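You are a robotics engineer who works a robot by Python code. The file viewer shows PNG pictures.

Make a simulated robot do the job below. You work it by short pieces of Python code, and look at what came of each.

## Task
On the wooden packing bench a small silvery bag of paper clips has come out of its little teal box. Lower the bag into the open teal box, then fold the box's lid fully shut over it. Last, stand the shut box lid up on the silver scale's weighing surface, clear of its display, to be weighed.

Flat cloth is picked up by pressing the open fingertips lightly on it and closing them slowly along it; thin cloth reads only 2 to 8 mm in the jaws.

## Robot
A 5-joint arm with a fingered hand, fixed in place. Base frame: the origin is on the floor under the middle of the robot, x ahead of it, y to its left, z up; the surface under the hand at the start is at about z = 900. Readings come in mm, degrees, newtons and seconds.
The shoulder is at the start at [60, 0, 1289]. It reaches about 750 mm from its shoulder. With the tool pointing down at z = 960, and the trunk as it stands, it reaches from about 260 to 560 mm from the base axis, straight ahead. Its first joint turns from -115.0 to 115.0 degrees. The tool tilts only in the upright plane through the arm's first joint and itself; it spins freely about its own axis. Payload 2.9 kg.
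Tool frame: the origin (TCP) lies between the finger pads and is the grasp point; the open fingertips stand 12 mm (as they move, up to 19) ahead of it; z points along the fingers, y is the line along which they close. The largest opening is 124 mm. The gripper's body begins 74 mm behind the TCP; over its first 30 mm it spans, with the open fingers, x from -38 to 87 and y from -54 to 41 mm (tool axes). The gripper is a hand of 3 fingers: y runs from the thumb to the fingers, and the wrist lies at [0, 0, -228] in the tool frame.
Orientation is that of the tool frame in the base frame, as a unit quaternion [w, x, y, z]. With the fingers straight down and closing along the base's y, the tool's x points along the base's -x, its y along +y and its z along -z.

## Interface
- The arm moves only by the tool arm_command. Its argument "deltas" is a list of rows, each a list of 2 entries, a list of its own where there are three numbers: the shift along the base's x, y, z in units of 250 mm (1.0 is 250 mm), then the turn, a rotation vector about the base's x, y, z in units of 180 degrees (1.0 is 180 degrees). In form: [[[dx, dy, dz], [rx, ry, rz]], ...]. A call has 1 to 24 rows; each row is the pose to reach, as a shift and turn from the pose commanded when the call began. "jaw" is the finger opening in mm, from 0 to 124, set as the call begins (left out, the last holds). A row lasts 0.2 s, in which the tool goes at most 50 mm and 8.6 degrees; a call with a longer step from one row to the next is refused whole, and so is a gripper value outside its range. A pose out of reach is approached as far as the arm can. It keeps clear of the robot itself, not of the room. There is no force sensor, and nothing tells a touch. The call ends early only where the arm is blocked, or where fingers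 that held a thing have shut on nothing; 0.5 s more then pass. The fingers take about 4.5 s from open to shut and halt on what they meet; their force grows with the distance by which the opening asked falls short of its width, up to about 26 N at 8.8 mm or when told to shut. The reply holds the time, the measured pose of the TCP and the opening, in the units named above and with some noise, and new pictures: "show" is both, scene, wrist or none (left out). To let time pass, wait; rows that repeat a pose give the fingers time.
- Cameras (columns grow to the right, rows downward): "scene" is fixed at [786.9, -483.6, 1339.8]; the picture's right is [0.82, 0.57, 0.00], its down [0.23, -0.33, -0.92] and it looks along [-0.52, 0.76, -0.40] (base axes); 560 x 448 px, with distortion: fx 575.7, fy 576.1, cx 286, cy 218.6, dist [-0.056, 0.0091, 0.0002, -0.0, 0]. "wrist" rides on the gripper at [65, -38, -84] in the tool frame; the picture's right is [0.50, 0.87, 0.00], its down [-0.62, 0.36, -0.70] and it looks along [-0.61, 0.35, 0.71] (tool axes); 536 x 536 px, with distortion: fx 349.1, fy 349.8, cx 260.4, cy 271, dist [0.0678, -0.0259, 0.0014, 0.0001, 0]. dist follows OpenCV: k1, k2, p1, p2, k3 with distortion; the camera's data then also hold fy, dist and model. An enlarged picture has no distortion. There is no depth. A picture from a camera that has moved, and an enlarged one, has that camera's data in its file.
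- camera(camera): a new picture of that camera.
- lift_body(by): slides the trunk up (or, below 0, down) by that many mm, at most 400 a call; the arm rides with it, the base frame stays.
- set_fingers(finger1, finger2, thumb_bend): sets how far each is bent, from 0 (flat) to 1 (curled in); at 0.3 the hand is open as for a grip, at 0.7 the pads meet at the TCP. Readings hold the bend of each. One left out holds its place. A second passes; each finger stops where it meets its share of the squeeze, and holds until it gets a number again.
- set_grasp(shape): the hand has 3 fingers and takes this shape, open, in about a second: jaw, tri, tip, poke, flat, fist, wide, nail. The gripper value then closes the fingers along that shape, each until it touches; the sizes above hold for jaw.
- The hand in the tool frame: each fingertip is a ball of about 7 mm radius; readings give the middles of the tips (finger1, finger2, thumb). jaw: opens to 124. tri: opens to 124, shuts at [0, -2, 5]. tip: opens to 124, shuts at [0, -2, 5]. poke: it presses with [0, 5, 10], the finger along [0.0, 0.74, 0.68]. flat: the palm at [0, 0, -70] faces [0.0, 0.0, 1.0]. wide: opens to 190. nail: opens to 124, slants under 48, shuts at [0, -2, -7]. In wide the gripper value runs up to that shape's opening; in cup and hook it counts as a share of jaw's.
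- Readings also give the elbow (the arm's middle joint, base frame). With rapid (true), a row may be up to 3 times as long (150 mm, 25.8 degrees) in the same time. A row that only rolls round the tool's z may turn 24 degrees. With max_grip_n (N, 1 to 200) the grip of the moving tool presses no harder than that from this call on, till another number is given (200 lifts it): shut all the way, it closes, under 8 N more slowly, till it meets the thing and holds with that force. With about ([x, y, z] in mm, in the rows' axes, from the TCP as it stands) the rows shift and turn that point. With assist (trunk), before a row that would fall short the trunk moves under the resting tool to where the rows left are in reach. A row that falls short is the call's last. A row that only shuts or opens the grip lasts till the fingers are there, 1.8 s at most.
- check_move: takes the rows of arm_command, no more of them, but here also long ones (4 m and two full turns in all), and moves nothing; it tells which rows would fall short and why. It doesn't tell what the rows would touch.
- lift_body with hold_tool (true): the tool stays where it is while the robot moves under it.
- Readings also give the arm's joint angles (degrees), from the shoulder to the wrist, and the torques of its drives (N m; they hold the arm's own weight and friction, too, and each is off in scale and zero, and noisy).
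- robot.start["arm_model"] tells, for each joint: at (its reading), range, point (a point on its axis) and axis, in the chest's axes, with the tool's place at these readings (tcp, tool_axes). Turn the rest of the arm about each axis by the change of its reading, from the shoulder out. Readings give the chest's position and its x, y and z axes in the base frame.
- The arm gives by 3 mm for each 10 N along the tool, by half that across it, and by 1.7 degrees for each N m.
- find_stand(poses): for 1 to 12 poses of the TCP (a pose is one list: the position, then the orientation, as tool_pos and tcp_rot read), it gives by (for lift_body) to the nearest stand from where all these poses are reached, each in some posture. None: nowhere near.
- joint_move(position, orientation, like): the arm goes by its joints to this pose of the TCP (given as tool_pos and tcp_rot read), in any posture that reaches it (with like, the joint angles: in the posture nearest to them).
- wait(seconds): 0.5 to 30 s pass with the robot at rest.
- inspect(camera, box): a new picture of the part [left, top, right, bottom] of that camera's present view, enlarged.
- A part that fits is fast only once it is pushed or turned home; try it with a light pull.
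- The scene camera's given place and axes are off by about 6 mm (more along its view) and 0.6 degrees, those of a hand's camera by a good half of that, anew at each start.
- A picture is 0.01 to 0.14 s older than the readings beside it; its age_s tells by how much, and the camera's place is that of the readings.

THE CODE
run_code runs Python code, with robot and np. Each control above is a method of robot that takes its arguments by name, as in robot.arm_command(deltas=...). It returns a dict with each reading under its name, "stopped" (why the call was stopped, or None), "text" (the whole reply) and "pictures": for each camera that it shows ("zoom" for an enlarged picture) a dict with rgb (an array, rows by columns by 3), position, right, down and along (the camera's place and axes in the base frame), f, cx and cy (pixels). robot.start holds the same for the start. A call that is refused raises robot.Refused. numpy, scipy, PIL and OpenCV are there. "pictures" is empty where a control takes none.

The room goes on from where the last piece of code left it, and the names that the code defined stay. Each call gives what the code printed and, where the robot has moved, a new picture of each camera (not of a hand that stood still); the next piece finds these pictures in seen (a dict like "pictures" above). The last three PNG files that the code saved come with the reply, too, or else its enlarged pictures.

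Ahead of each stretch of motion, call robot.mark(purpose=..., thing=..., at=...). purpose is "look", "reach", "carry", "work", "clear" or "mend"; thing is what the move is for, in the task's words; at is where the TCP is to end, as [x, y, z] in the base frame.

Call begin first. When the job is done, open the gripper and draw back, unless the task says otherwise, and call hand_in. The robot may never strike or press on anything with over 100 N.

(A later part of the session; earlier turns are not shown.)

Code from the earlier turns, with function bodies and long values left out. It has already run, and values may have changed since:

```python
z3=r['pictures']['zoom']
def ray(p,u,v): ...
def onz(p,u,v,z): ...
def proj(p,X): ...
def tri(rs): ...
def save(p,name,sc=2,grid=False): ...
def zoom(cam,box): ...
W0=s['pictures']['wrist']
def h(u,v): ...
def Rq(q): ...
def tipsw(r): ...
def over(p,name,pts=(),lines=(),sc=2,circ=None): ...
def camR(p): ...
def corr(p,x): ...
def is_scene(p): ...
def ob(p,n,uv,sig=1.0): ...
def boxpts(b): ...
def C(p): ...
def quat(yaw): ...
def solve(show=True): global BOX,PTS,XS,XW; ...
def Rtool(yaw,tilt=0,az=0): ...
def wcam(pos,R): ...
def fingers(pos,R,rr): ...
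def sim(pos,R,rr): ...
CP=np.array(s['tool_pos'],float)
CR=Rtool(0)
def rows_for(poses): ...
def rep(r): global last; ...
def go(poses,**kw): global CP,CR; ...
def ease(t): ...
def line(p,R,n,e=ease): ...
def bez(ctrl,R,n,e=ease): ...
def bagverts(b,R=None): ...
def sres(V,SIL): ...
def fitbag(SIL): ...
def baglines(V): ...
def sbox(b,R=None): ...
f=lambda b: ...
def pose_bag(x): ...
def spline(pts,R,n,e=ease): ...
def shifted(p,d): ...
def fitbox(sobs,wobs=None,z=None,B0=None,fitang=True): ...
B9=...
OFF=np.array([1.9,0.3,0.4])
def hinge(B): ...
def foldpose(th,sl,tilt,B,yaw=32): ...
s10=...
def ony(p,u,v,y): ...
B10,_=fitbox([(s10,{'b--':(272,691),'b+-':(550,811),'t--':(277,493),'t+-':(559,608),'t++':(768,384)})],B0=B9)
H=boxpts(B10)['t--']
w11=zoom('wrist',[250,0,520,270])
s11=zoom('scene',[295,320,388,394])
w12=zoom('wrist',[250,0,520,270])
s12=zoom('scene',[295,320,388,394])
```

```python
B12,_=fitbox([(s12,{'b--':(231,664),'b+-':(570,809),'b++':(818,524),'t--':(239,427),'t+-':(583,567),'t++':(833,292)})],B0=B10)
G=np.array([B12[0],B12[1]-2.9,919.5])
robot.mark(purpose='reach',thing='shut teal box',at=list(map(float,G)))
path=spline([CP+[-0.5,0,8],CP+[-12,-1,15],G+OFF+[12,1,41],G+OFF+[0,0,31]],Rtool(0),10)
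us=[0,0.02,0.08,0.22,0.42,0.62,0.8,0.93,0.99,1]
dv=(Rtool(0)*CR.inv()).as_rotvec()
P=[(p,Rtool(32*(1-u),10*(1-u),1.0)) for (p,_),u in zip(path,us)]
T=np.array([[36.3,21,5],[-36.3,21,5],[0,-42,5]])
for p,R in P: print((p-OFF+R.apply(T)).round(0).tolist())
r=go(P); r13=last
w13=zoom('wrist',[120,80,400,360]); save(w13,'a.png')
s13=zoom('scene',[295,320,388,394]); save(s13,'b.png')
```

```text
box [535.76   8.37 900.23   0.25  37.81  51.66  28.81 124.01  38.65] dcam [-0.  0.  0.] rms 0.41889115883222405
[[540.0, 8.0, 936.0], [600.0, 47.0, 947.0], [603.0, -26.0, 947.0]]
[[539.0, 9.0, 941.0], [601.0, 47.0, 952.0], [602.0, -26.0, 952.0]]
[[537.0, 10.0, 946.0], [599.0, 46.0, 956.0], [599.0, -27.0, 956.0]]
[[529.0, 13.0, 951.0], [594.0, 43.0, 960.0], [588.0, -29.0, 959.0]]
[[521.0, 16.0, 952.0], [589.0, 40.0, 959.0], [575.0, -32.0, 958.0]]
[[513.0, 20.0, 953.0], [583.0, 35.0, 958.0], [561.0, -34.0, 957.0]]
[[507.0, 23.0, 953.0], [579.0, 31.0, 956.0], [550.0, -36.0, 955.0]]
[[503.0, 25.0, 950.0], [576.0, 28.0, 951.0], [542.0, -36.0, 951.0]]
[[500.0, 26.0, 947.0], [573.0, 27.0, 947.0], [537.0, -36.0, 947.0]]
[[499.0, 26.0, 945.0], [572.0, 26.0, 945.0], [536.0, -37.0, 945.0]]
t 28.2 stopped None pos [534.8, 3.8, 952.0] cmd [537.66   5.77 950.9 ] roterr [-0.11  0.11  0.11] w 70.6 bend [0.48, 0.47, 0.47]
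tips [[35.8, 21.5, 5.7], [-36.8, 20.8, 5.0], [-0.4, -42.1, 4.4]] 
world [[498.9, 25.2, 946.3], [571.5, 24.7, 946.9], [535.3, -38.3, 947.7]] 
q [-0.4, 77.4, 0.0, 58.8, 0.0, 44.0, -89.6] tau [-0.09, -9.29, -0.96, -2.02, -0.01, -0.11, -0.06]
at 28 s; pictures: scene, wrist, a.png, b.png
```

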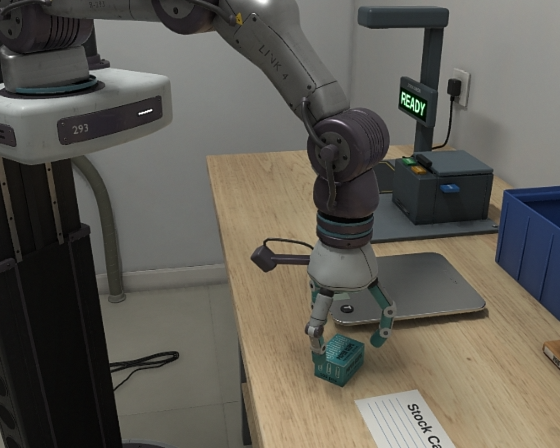

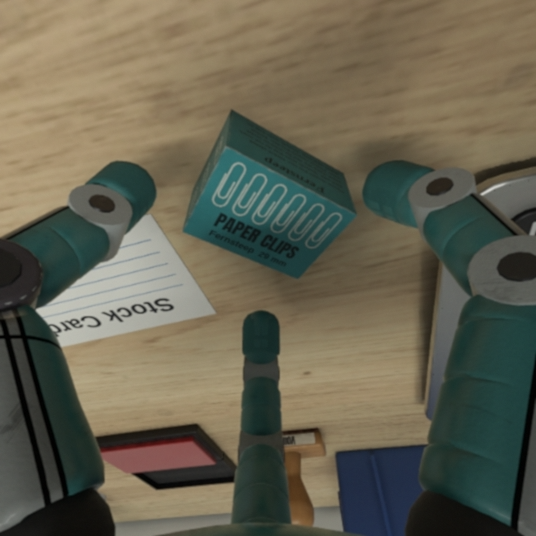

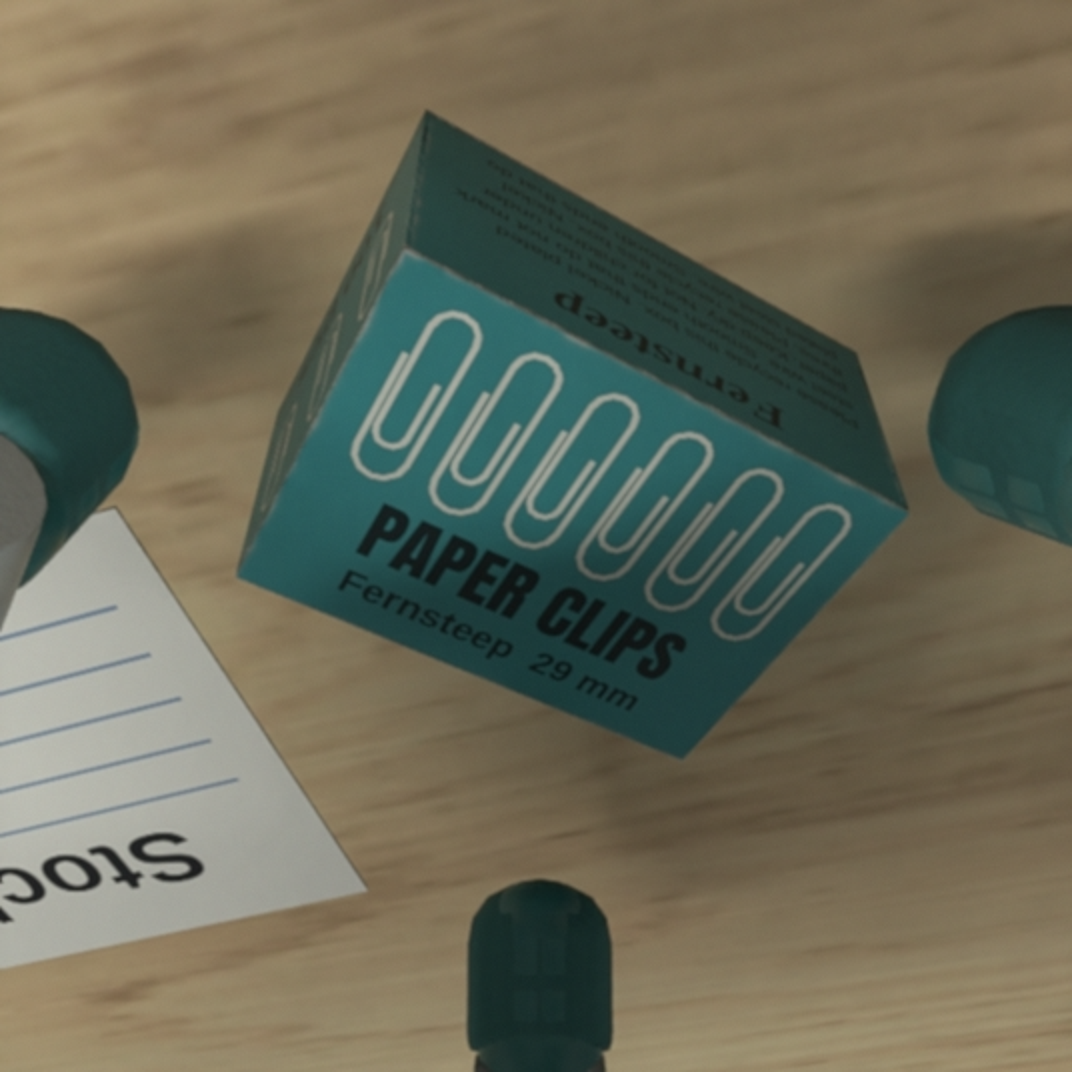

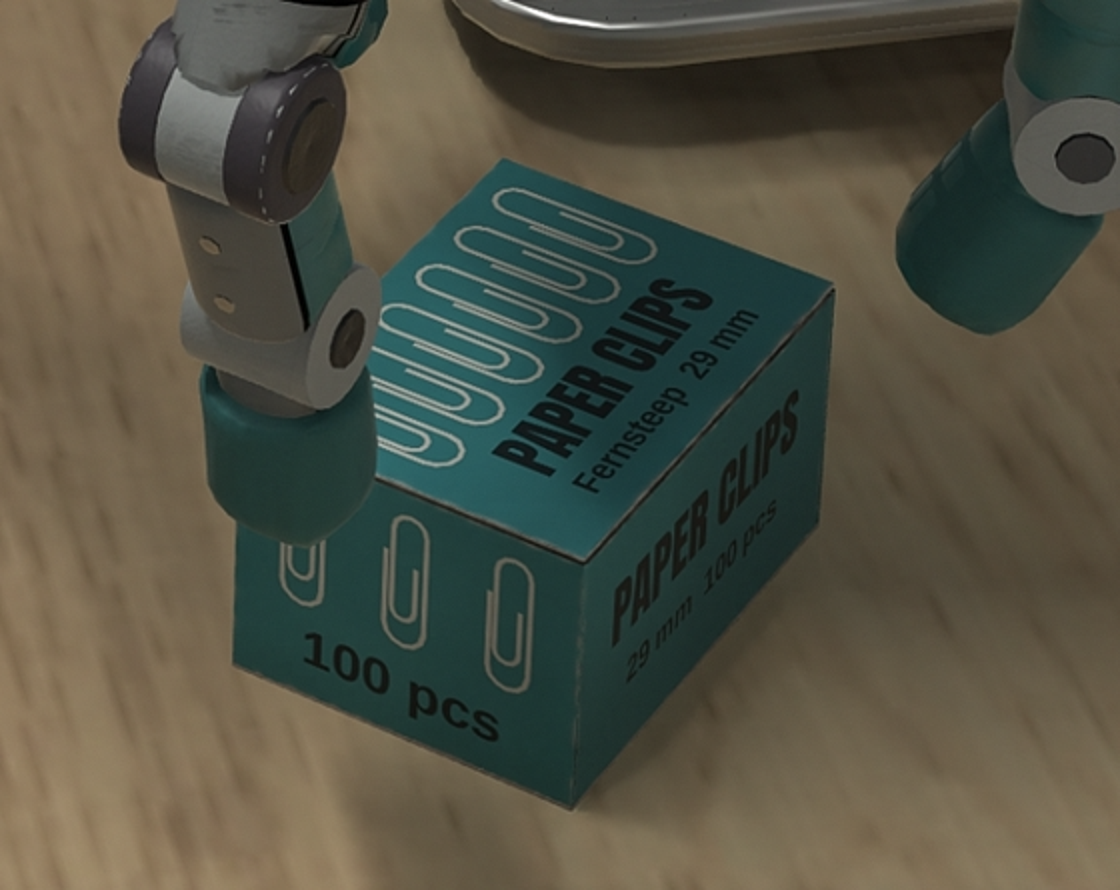

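```python
B13,d13=fitbox([(s13,{'b--':(232,664),'b+-':(572,810),'b++':(819,524),'t+-':(584,567),'t++':(834,292)})],(w13,{'b--':(427,109),'b-+':(857,351),'t--':(406,247),'t-+':(908,509),'t++':(682,756),'t+-':(238,574)}),B0=B12)
tp=np.array(r13['tool_pos'])+d13; print(tp,CP-tp)
print({k:v for k,v in PTS.items()})
zs=917.3
cs=np.array([onz(C(W0),*uv,zs) for uv in [(85,153),(243,111),(292,276),(175,296)]]); print(cs,cs.mean(0))
print([onz(C(z3),*uv,zs) for uv in [(22,143),(383,113),(530,272),(97,314)]])
for t in ([535,5,920],[515,200,936],[512,200,937],[520,205,936]):
    print(t,robot.check_move(deltas=rows_for([(np.array(t)+OFF,Rtool(0))]))['text'])
```

```text
box [535.82   8.41 900.23   0.4   37.81  51.66  28.81 124.01  38.65] dcam [ 0.79 -0.4  -0.16] rms 0.516481570659685
[535.59   3.4  951.84] [ 2.06  2.37 -0.94]
{'T': array([492.13, 105.28, 920.1 ]), 'd1': array([423.8 , 157.34, 916.82]), 'd2': array([440.48, 174.22, 916.99]), 'd3': array([483.17, 131.48, 917.47]), 'd4': array([466.22, 114.39, 917.68]), 's1': array([406.5 , 339.01, 912.39]), 's2': array([575.46, 508.72, 910.06])}
[[489.65  72.21 917.3 ]
 [376.18 187.18 917.3 ]
 [530.7  343.07 917.3 ]
 [646.87 221.62 917.3 ]] [510.85 206.02 917.3 ]
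[array([377.07, 189.49, 917.3 ]), array([531.06, 339.  , 917.3 ]), array([651.47, 216.69, 917.3 ]), array([495.6 ,  67.31, 917.3 ])]
[535, 5, 920] every row is in reach
fingertips at the last pose, as now bent (base frame): [[499.0, 25.0, 916.0], [572.0, 25.0, 916.0], [535.0, -38.0, 916.0]]
[515, 200, 936] every row is in reach
fingertips at the last pose, as now bent (base frame): [[479.0, 220.0, 932.0], [552.0, 220.0, 932.0], [515.0, 157.0, 932.0]]
[512, 200, 937] every row is in reach
fingertips at the last pose, as now bent (base frame): [[476.0, 220.0, 933.0], [549.0, 220.0, 933.0], [512.0, 157.0, 933.0]]
[520, 205, 936] every row is in reach
fingertips at the last pose, as now bent (base frame): [[484.0, 225.0, 932.0], [557.0, 225.0, 932.0], [520.0, 162.0, 932.0]]
at 28 s; pictures: scene, wrist
```

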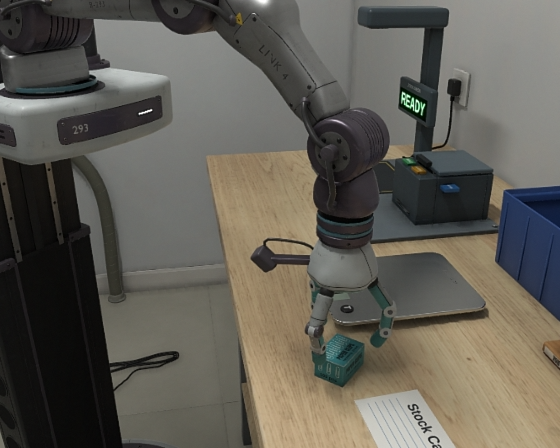

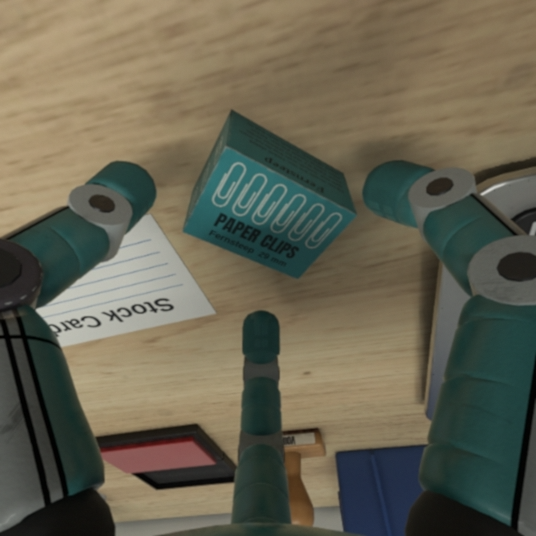

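```python
OFF=np.array([2.2,1.6,-0.6])
G=np.array([B13[0],B13[1]-2.9,920.5])
robot.mark(purpose='reach',thing='shut teal box',at=list(map(float,G)))
r=go(line(G+OFF,Rtool(0.3),6),jaw=60,show='none')
r=go([(CP,CR)],jaw=39,max_grip_n=8); r14=last
w14=zoom('wrist',[120,130,400,410]); save(w14,'a.png')
s14=zoom('scene',[295,320,388,394]); save(s14,'b.png')
```

```text
t 29.8 stopped None pos [535.1, 5.9, 921.1] cmd [538.02   7.11 919.9 ] roterr [-0.11  0.11 -0.19] w 60.1 bend [0.51, 0.51, 0.51]
tips [[32.5, 18.2, 4.9], [-31.8, 18.2, 5.3], [0.5, -36.9, 4.9]] 
world [[502.6, 24.0, 916.2], [566.9, 24.2, 915.7], [534.7, -31.0, 916.3]] 
q [-0.5, 82.9, 0.0, 54.1, 0.0, 43.1, -89.6] tau [0.1, -9.4, -0.69, -2.03, 0.04, -0.06, -0.04]
t 31.0 stopped None pos [535.0, 5.9, 921.2] cmd [538.02   7.11 919.9 ] roterr [-0.11  0.11 -0.19] w 41.5 bend [0.57, 0.57, 0.57]
tips [[23.5, 13.1, 5.3], [-24.5, 14.3, 3.9], [-0.1, -25.7, 3.9]] 
world [[511.5, 18.9, 915.9], [559.5, 20.2, 917.2], [535.1, -19.8, 917.4]] 
q [-0.5, 82.9, 0.0, 54.1, 0.0, 43.1, -89.6] tau [-0.21, -9.01, -0.86, -2.26, 0.04, -0.01, -0.03]
at 31 s; pictures: scene, wrist, a.png, b.png
```

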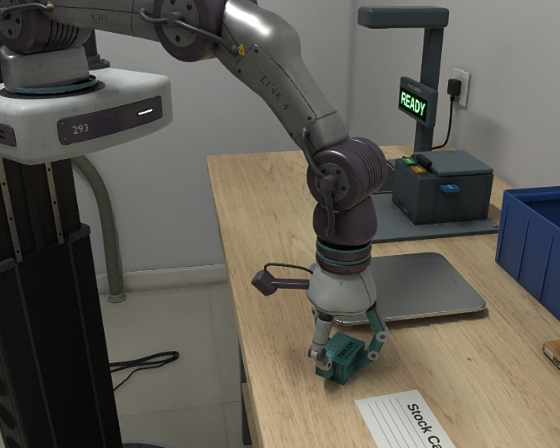

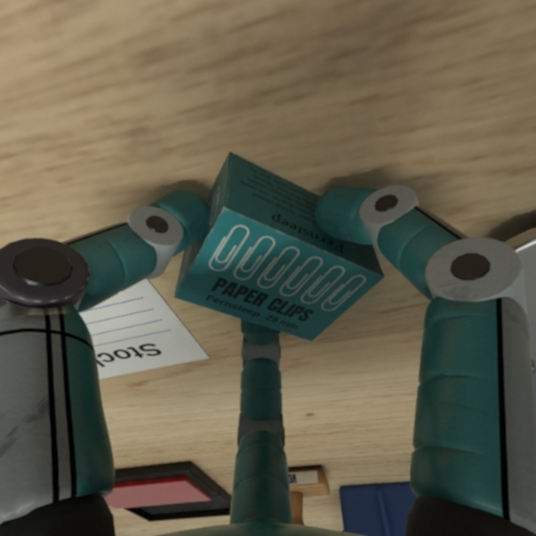

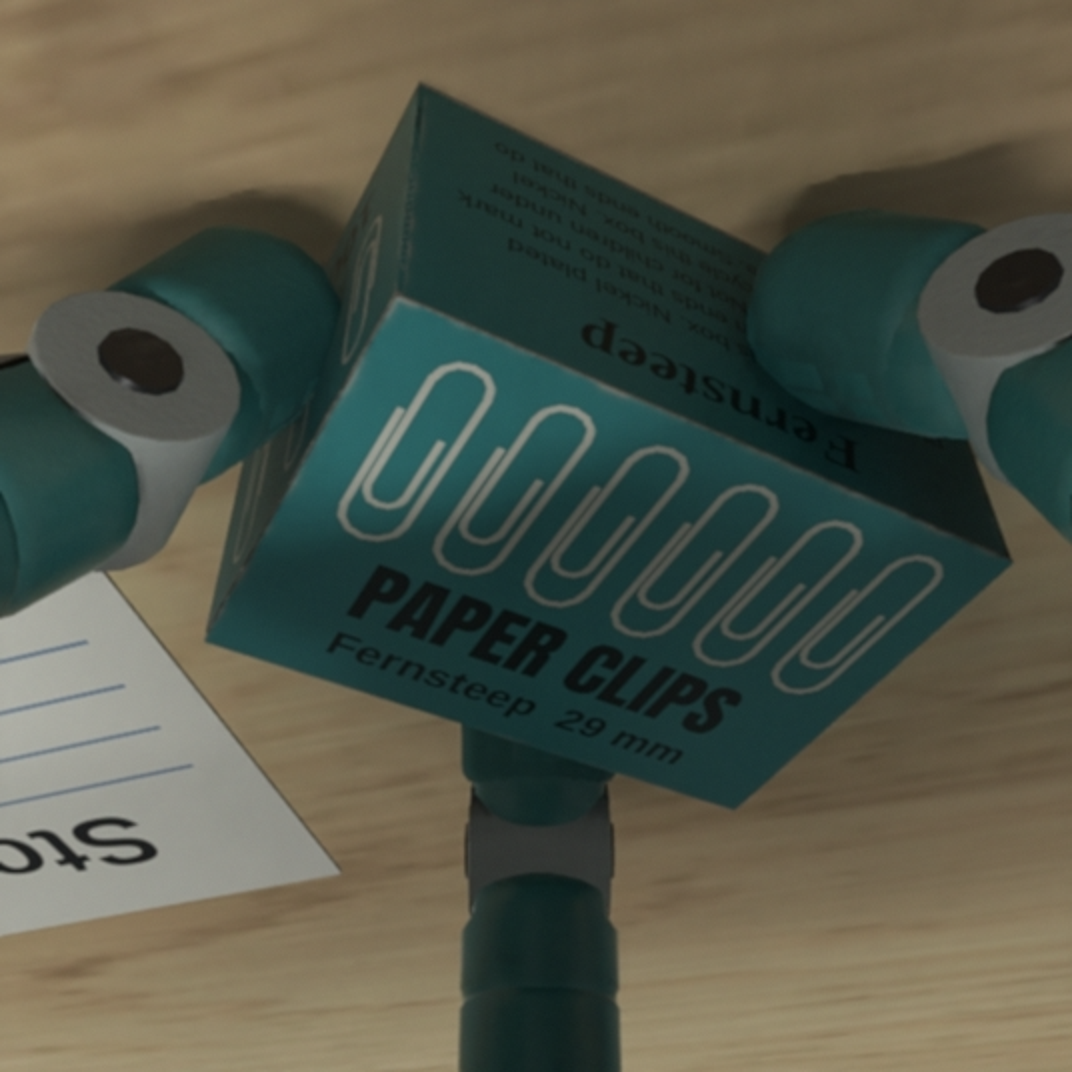

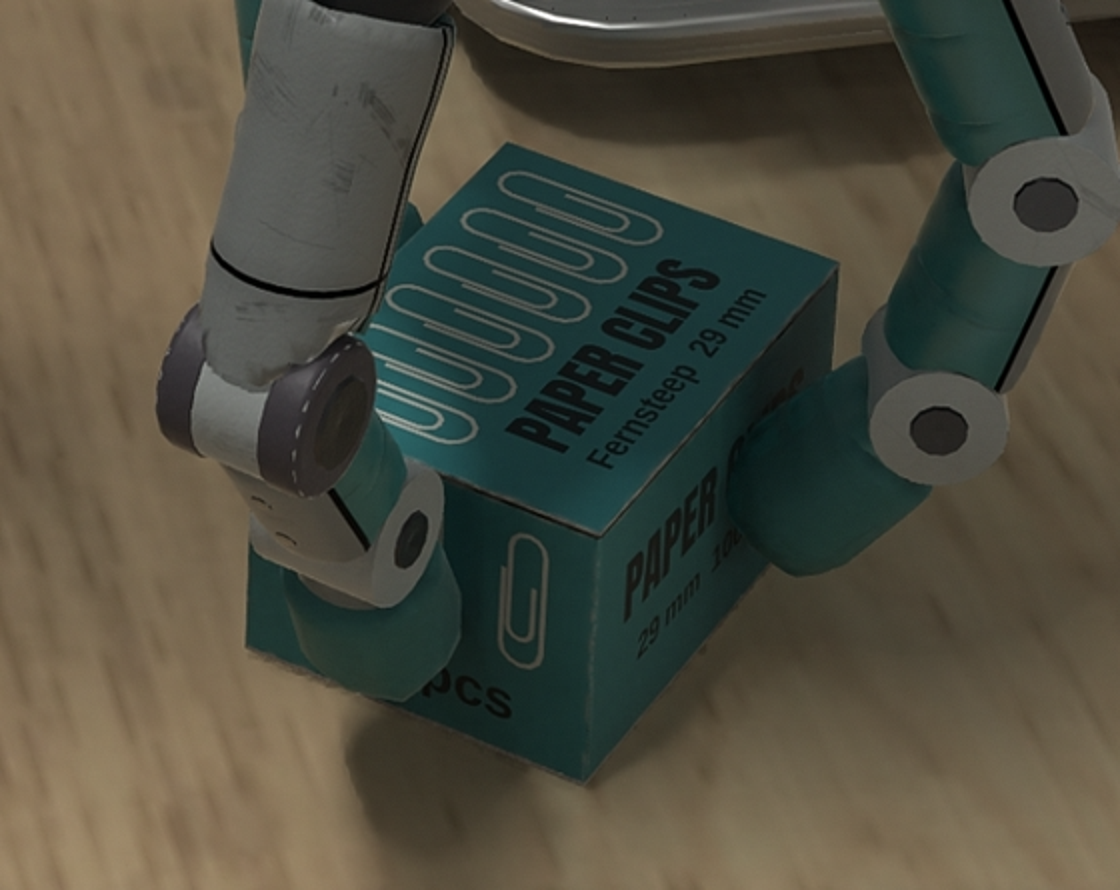

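```python
robot.mark(purpose='carry',thing='shut teal box',at=[513,199,938])
r=go(line(CP+[0,0,16],CR,4)); r15=last
w15=zoom('wrist',[120,130,400,410]); save(w15,'a.png')
s15=zoom('scene',[295,315,388,389]); save(s15,'b.png')
```

```text
t 32.5 stopped None pos [535.9, 6.0, 936.3] cmd [538.02   7.11 935.9 ] roterr [-0.11  0.11 -0.19] w 41.7 bend [0.57, 0.57, 0.57]
tips [[23.3, 13.7, 4.3], [-24.5, 14.3, 3.9], [-0.1, -25.7, 3.9]] 
world [[512.6, 19.6, 932.0], [560.4, 20.3, 932.3], [536.0, -19.7, 932.5]] 
q [-0.6, 80.0, 0.0, 56.5, 0.0, 43.5, -89.5] tau [-0.66, -8.81, -0.86, -2.2, -0.01, 0.05, 0.05]
at 32 s; pictures: scene, wrist, a.png, b.png
```

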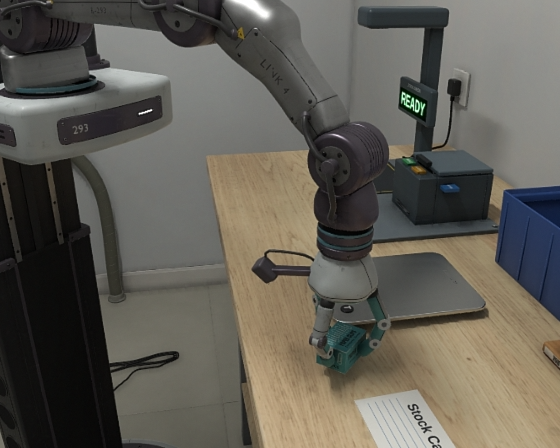

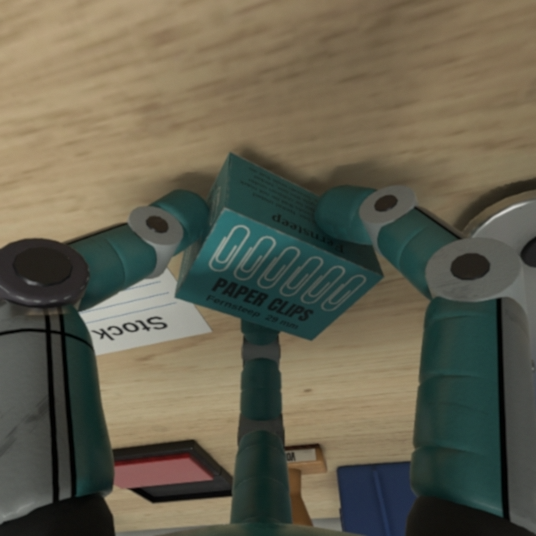

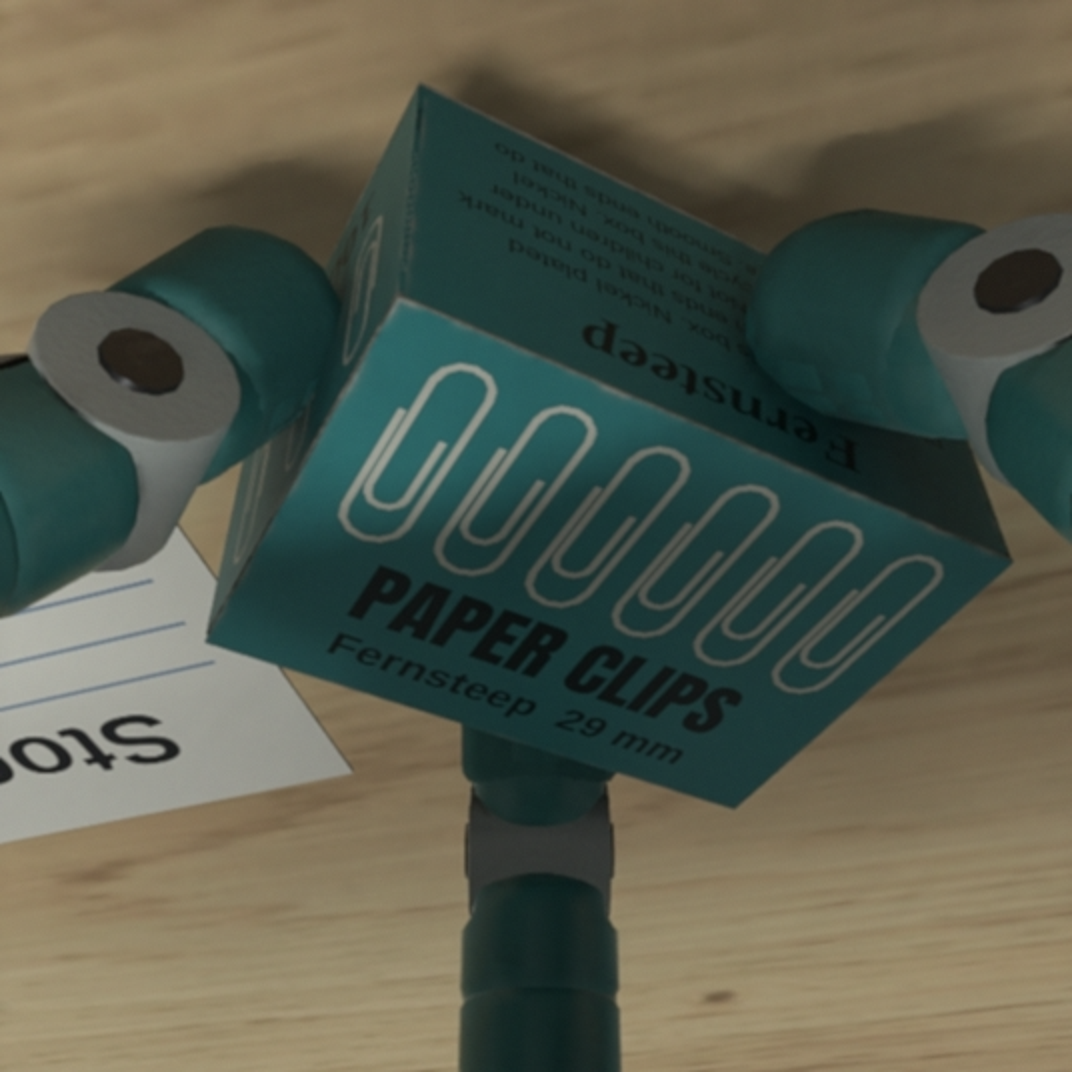

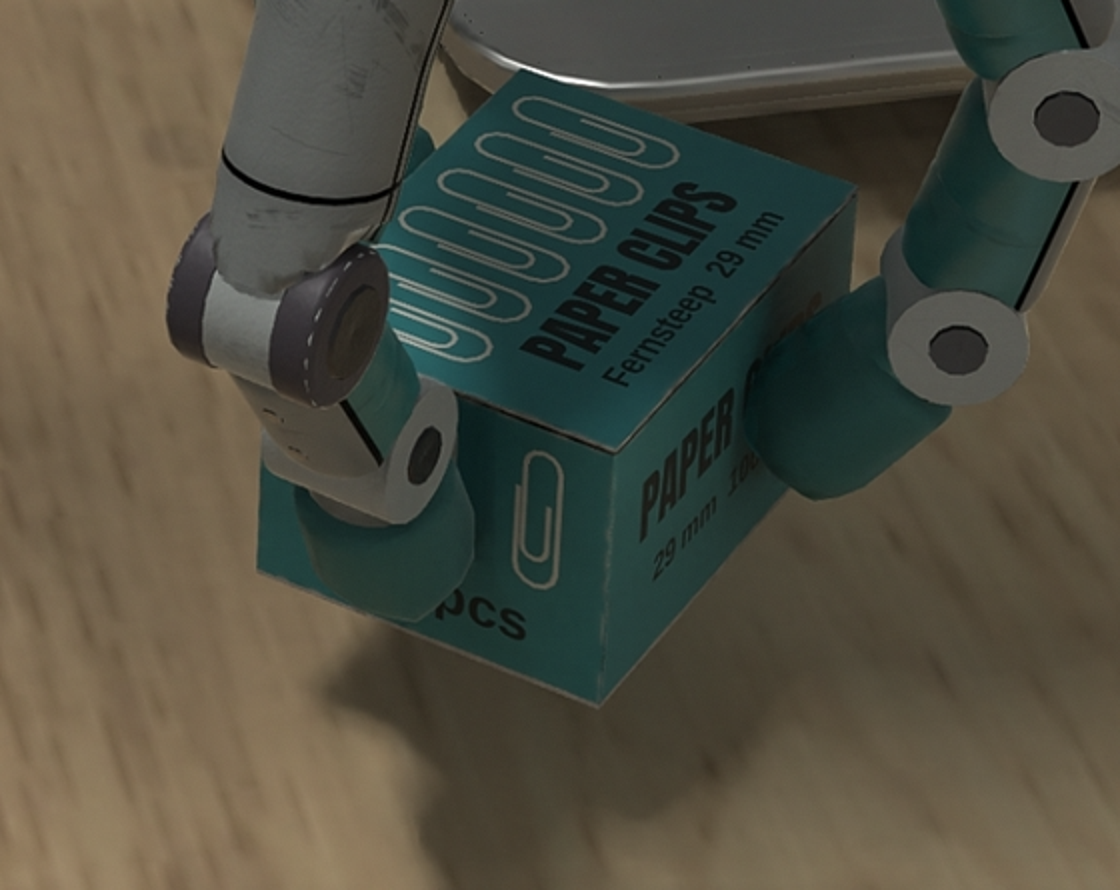

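```python
P=spline([np.array(p)+OFF for p in [(535,14,954),(532,50,967),(523,125,969),(515,182,962),(513,197,951),(513,198.5,940)]],CR,15)
print(np.array([p for p,_ in P]))
ck=robot.check_move(deltas=rows_for(P))['text']; print(ck)
if 'every row is in reach' in ck:
    r=go(P); r16=last
    s16=zoom('scene',[315,235,445,335]); save(s16,'b.png')
```

```text
[[537.93   7.95 938.96]
 [537.62  11.07 946.98]
 [537.    17.85 955.2 ]
 [535.88  31.88 962.17]
 [534.25  51.11 966.37]
 [532.14  71.14 967.33]
 [529.55  92.78 968.01]
 [526.72 114.91 968.35]
 [523.87 136.55 968.17]
 [520.91 157.43 966.35]
 [518.32 175.5  963.3 ]
 [516.27 190.16 958.66]
 [515.2  198.68 950.13]
 [515.2  199.98 942.55]
 [515.2  200.1  939.4 ]]
every row is in reach
fingertips at the last pose, as now bent (base frame): [[490.0, 212.0, 936.0], [537.0, 213.0, 936.0], [513.0, 174.0, 936.0]]
t 36.0 stopped None pos [513.4, 198.7, 938.2] cmd [515.2 200.1 939.4] roterr [-0.11  0.11 -0.19] w 41.7 bend [0.58, 0.57, 0.57]
tips [[23.3, 13.7, 4.3], [-22.8, 13.2, 3.7], [-0.1, -25.7, 3.9]] 
world [[490.1, 212.3, 933.9], [536.2, 211.9, 934.4], [513.5, 173.0, 934.4]] 
q [-23.6, 84.5, 0.0, 44.1, 0.0, 51.5, -66.6] tau [-0.16, -9.41, -0.81, -2.28, 0.0, -0.1, -0.03]
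at 36 s; pictures: scene, wrist, b.png
```

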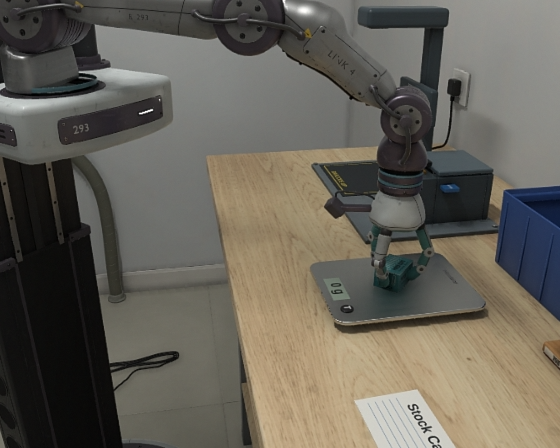

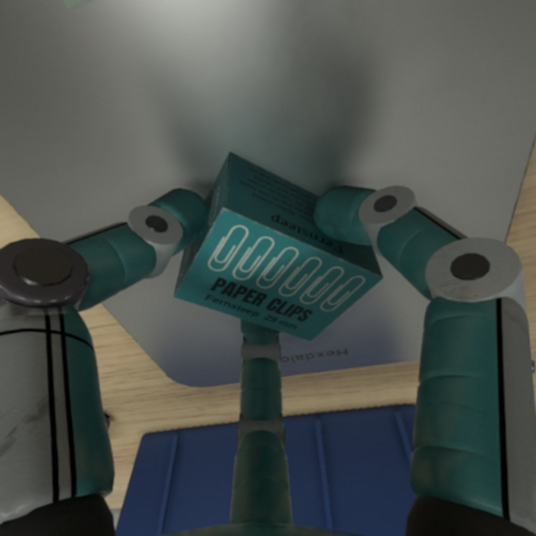

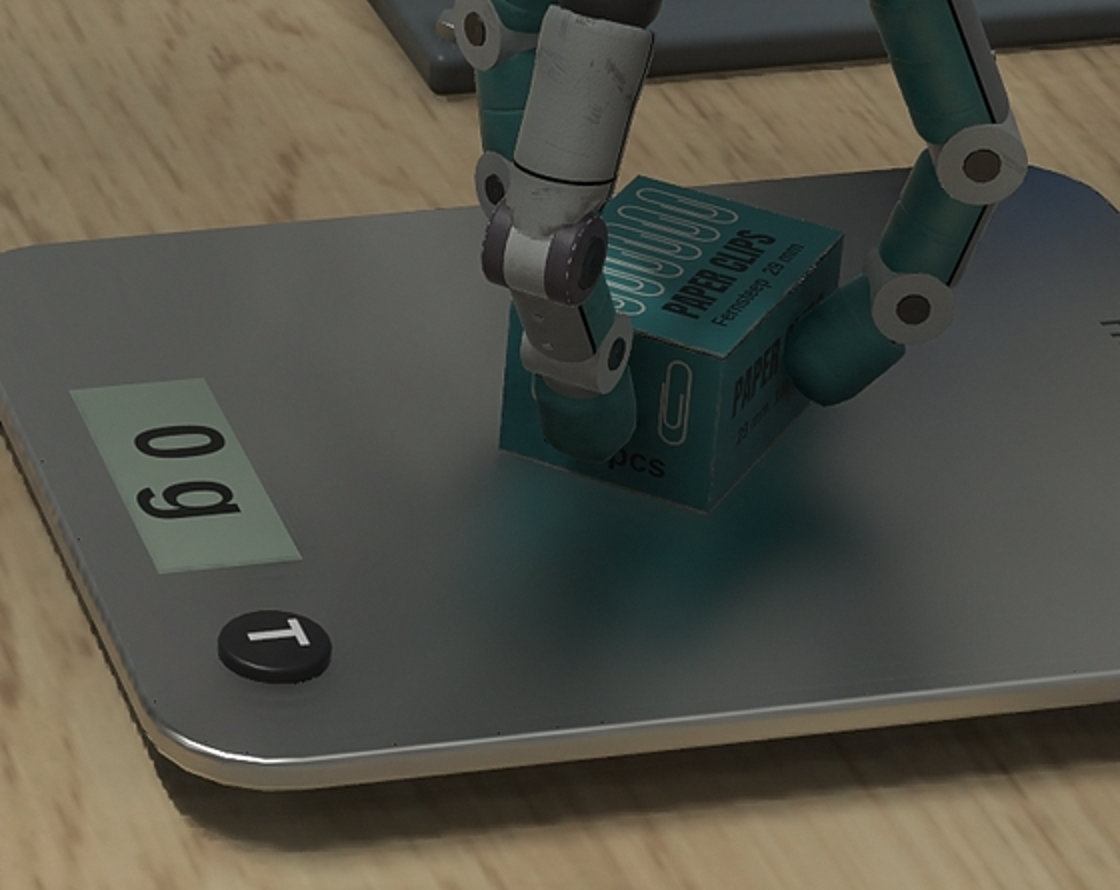

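```python
r=go([(CP+[0,0,-1.4],CR),(CP+[0,0,-2.4],CR)]); r17=last
s17=zoom('scene',[315,235,445,335]); save(s17,'b.png')
```

```text
t 36.9 stopped None pos [512.9, 199.4, 937.5] cmd [515.2 200.1 937. ] roterr [-0.23 -0.   -0.19] w 42.8 bend [0.58, 0.57, 0.57]
tips [[23.3, 13.7, 4.3], [-23.4, 12.7, 4.2], [-0.1, -25.7, 3.9]] 
world [[489.6, 213.0, 933.1], [536.3, 212.1, 933.2], [513.1, 173.7, 933.7]] 
q [-23.6, 85.0, 0.0, 43.3, 0.0, 51.7, -66.5] tau [-0.31, -8.32, -0.81, -2.15, -0.02, 0.17, -0.03]
at 37 s; pictures: scene, wrist, b.png
```

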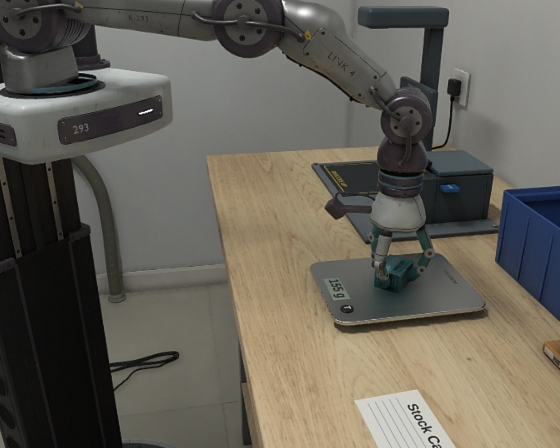

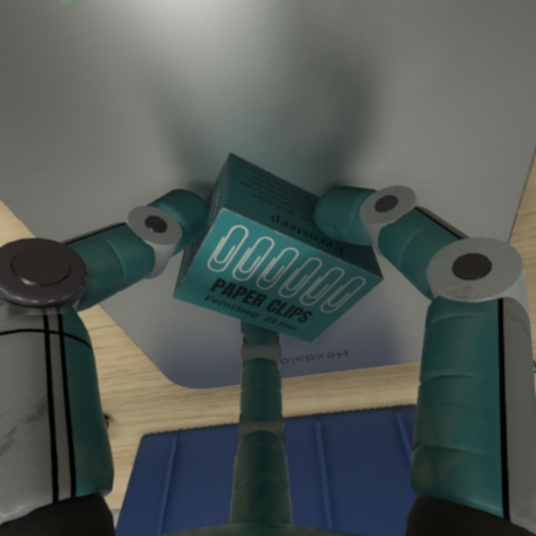

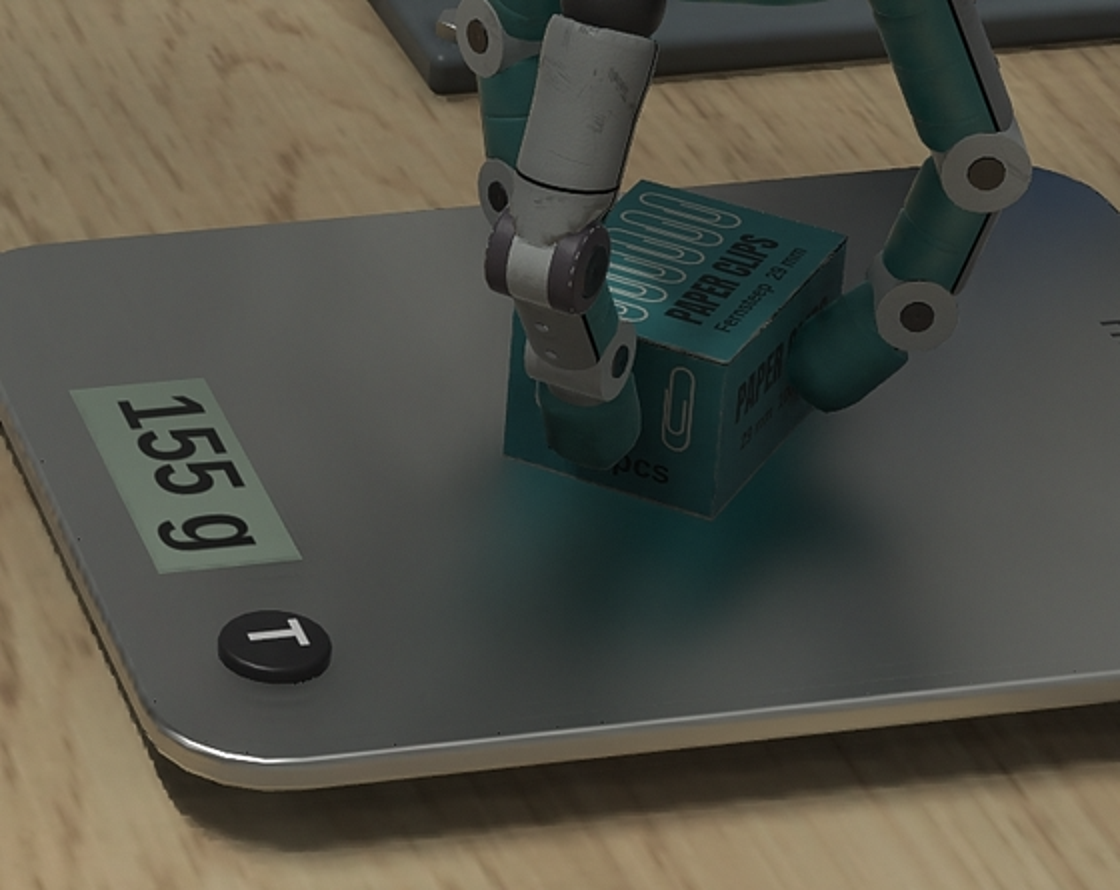

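```python
robot.mark(purpose='clear',thing='shut teal box',at=[440,180,1080])
r=go([(CP,CR)],jaw=64,show='none')
if r['width']>58:
    r=go(bez([CP+[0,0,70],CP+[-10,-3,115],[442,181,1080]],CR,11),jaw=120)
r18=last
s18=zoom('scene',[315,235,445,335]); save(s18,'a.png')
s18b=zoom('scene',[350,238,443,312]); save(s18b,'b.png')
u,v=proj(C(r18['pictures']['wrist']) if r18['pictures'] else wcam(r18['tool_pos'],Rq(r18['tcp_rot'])),[513,205,935])[0]
w18=zoom('wrist',[int(u-70),int(v-70),int(u+70),int(v+70)]); save(w18,'c.png')
```

```text
t 38.0 stopped None pos [512.7, 200.3, 938.2] cmd [515.2 200.1 937. ] roterr [-0.23  0.11 -0.19] w 62.8 bend [0.49, 0.5, 0.5]
tips [[33.2, 19.4, 4.7], [-33.5, 19.1, 4.6], [-0.3, -38.1, 4.6]] 
world [[479.5, 219.6, 933.5], [546.2, 219.4, 933.5], [513.1, 162.2, 933.8]] 
q [-23.6, 85.1, 0.0, 43.3, 0.0, 51.7, -66.5] tau [-0.14, -9.15, -0.59, -2.28, -0.01, 0.05, -0.04]
t 40.6 stopped None pos [439.6, 179.5, 1081.5] cmd [ 442.  181. 1080.] roterr [-0.23 -0.   -0.19] w 119.8 bend [0.31, 0.31, 0.31]
tips [[58.1, 33.1, 5.4], [-58.1, 33.0, 5.3], [0.1, -67.2, 5.6]] 
world [[381.4, 212.5, 1076.0], [497.6, 212.6, 1076.1], [439.6, 112.3, 1076.2]] 
q [-25.2, 49.0, 0.0, 89.2, 0.0, 41.8, -64.9] tau [-0.24, -7.24, -0.88, -2.22, 0.01, 0.08, -0.03]
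at 41 s; pictures: scene, wrist, a.png, b.png, c.png
```

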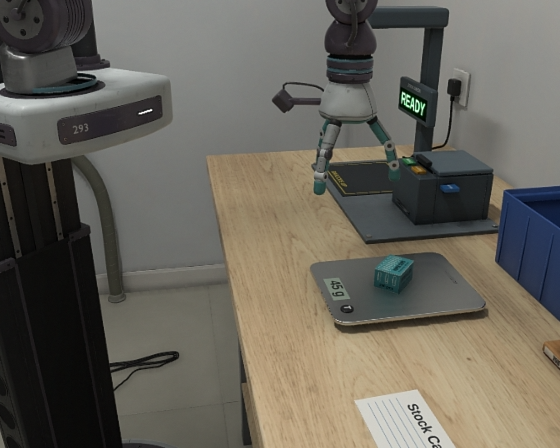

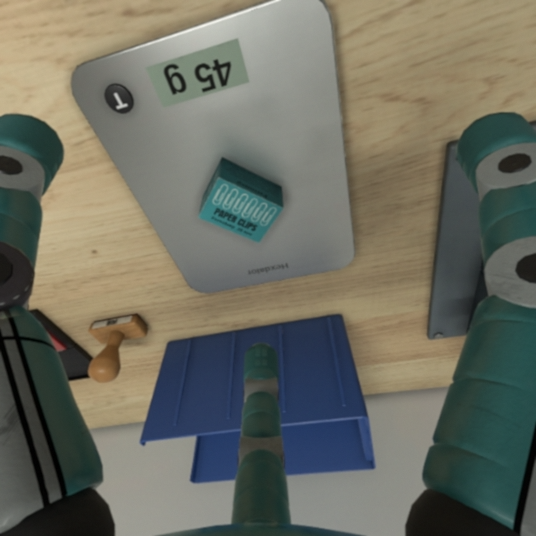

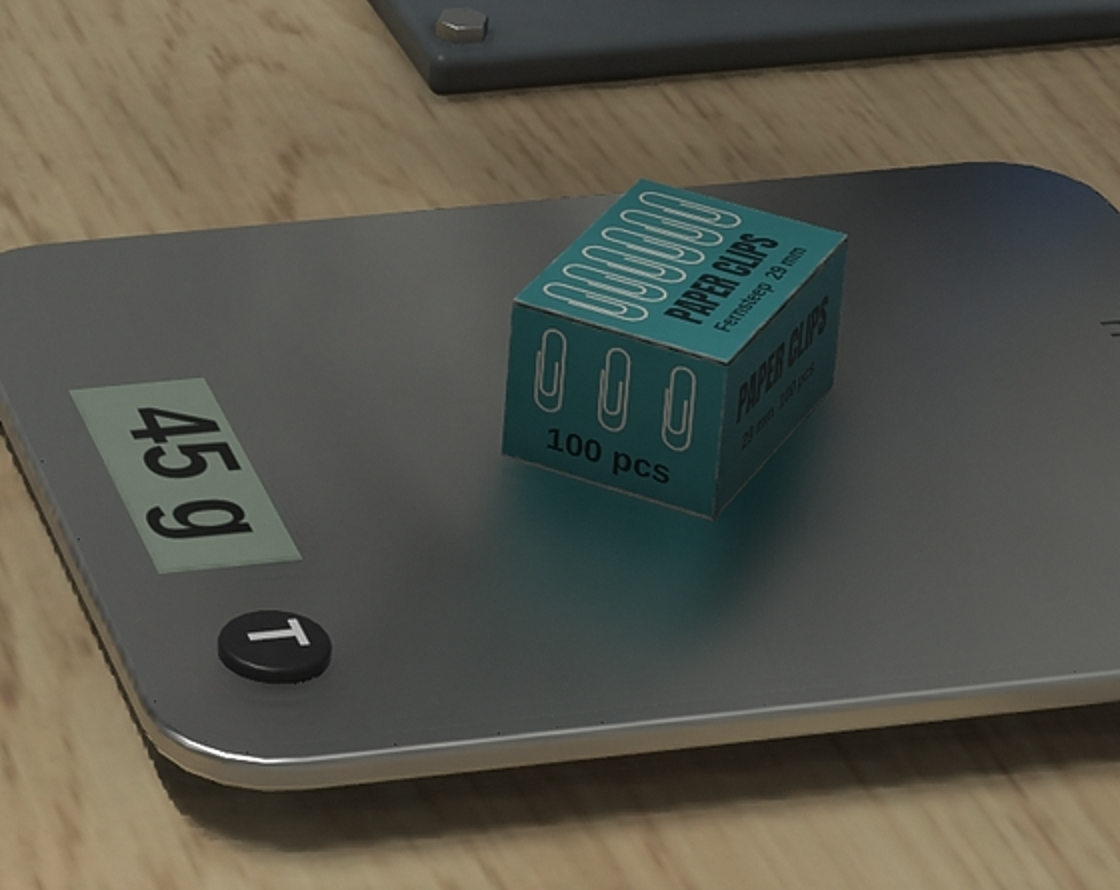

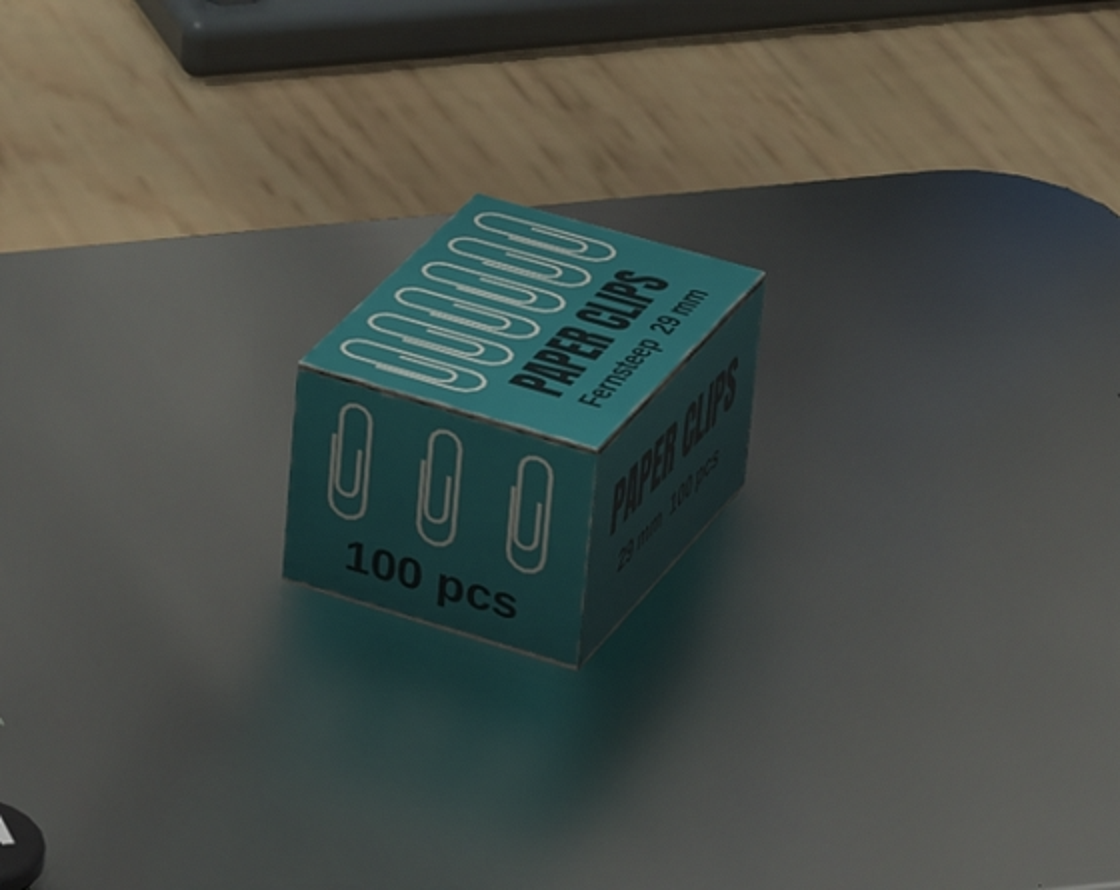

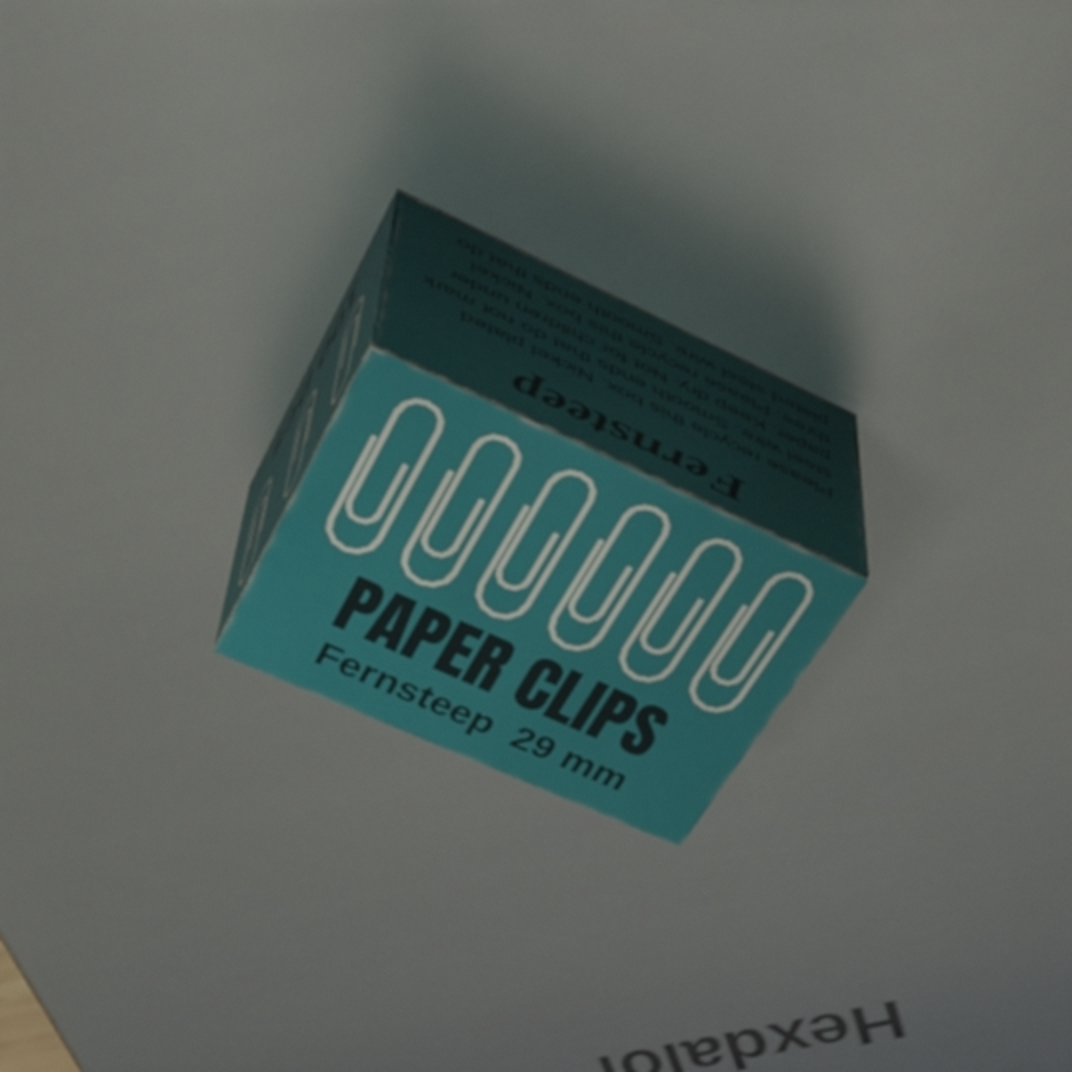

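Request:
hand_in()

```text
Handed in.
```

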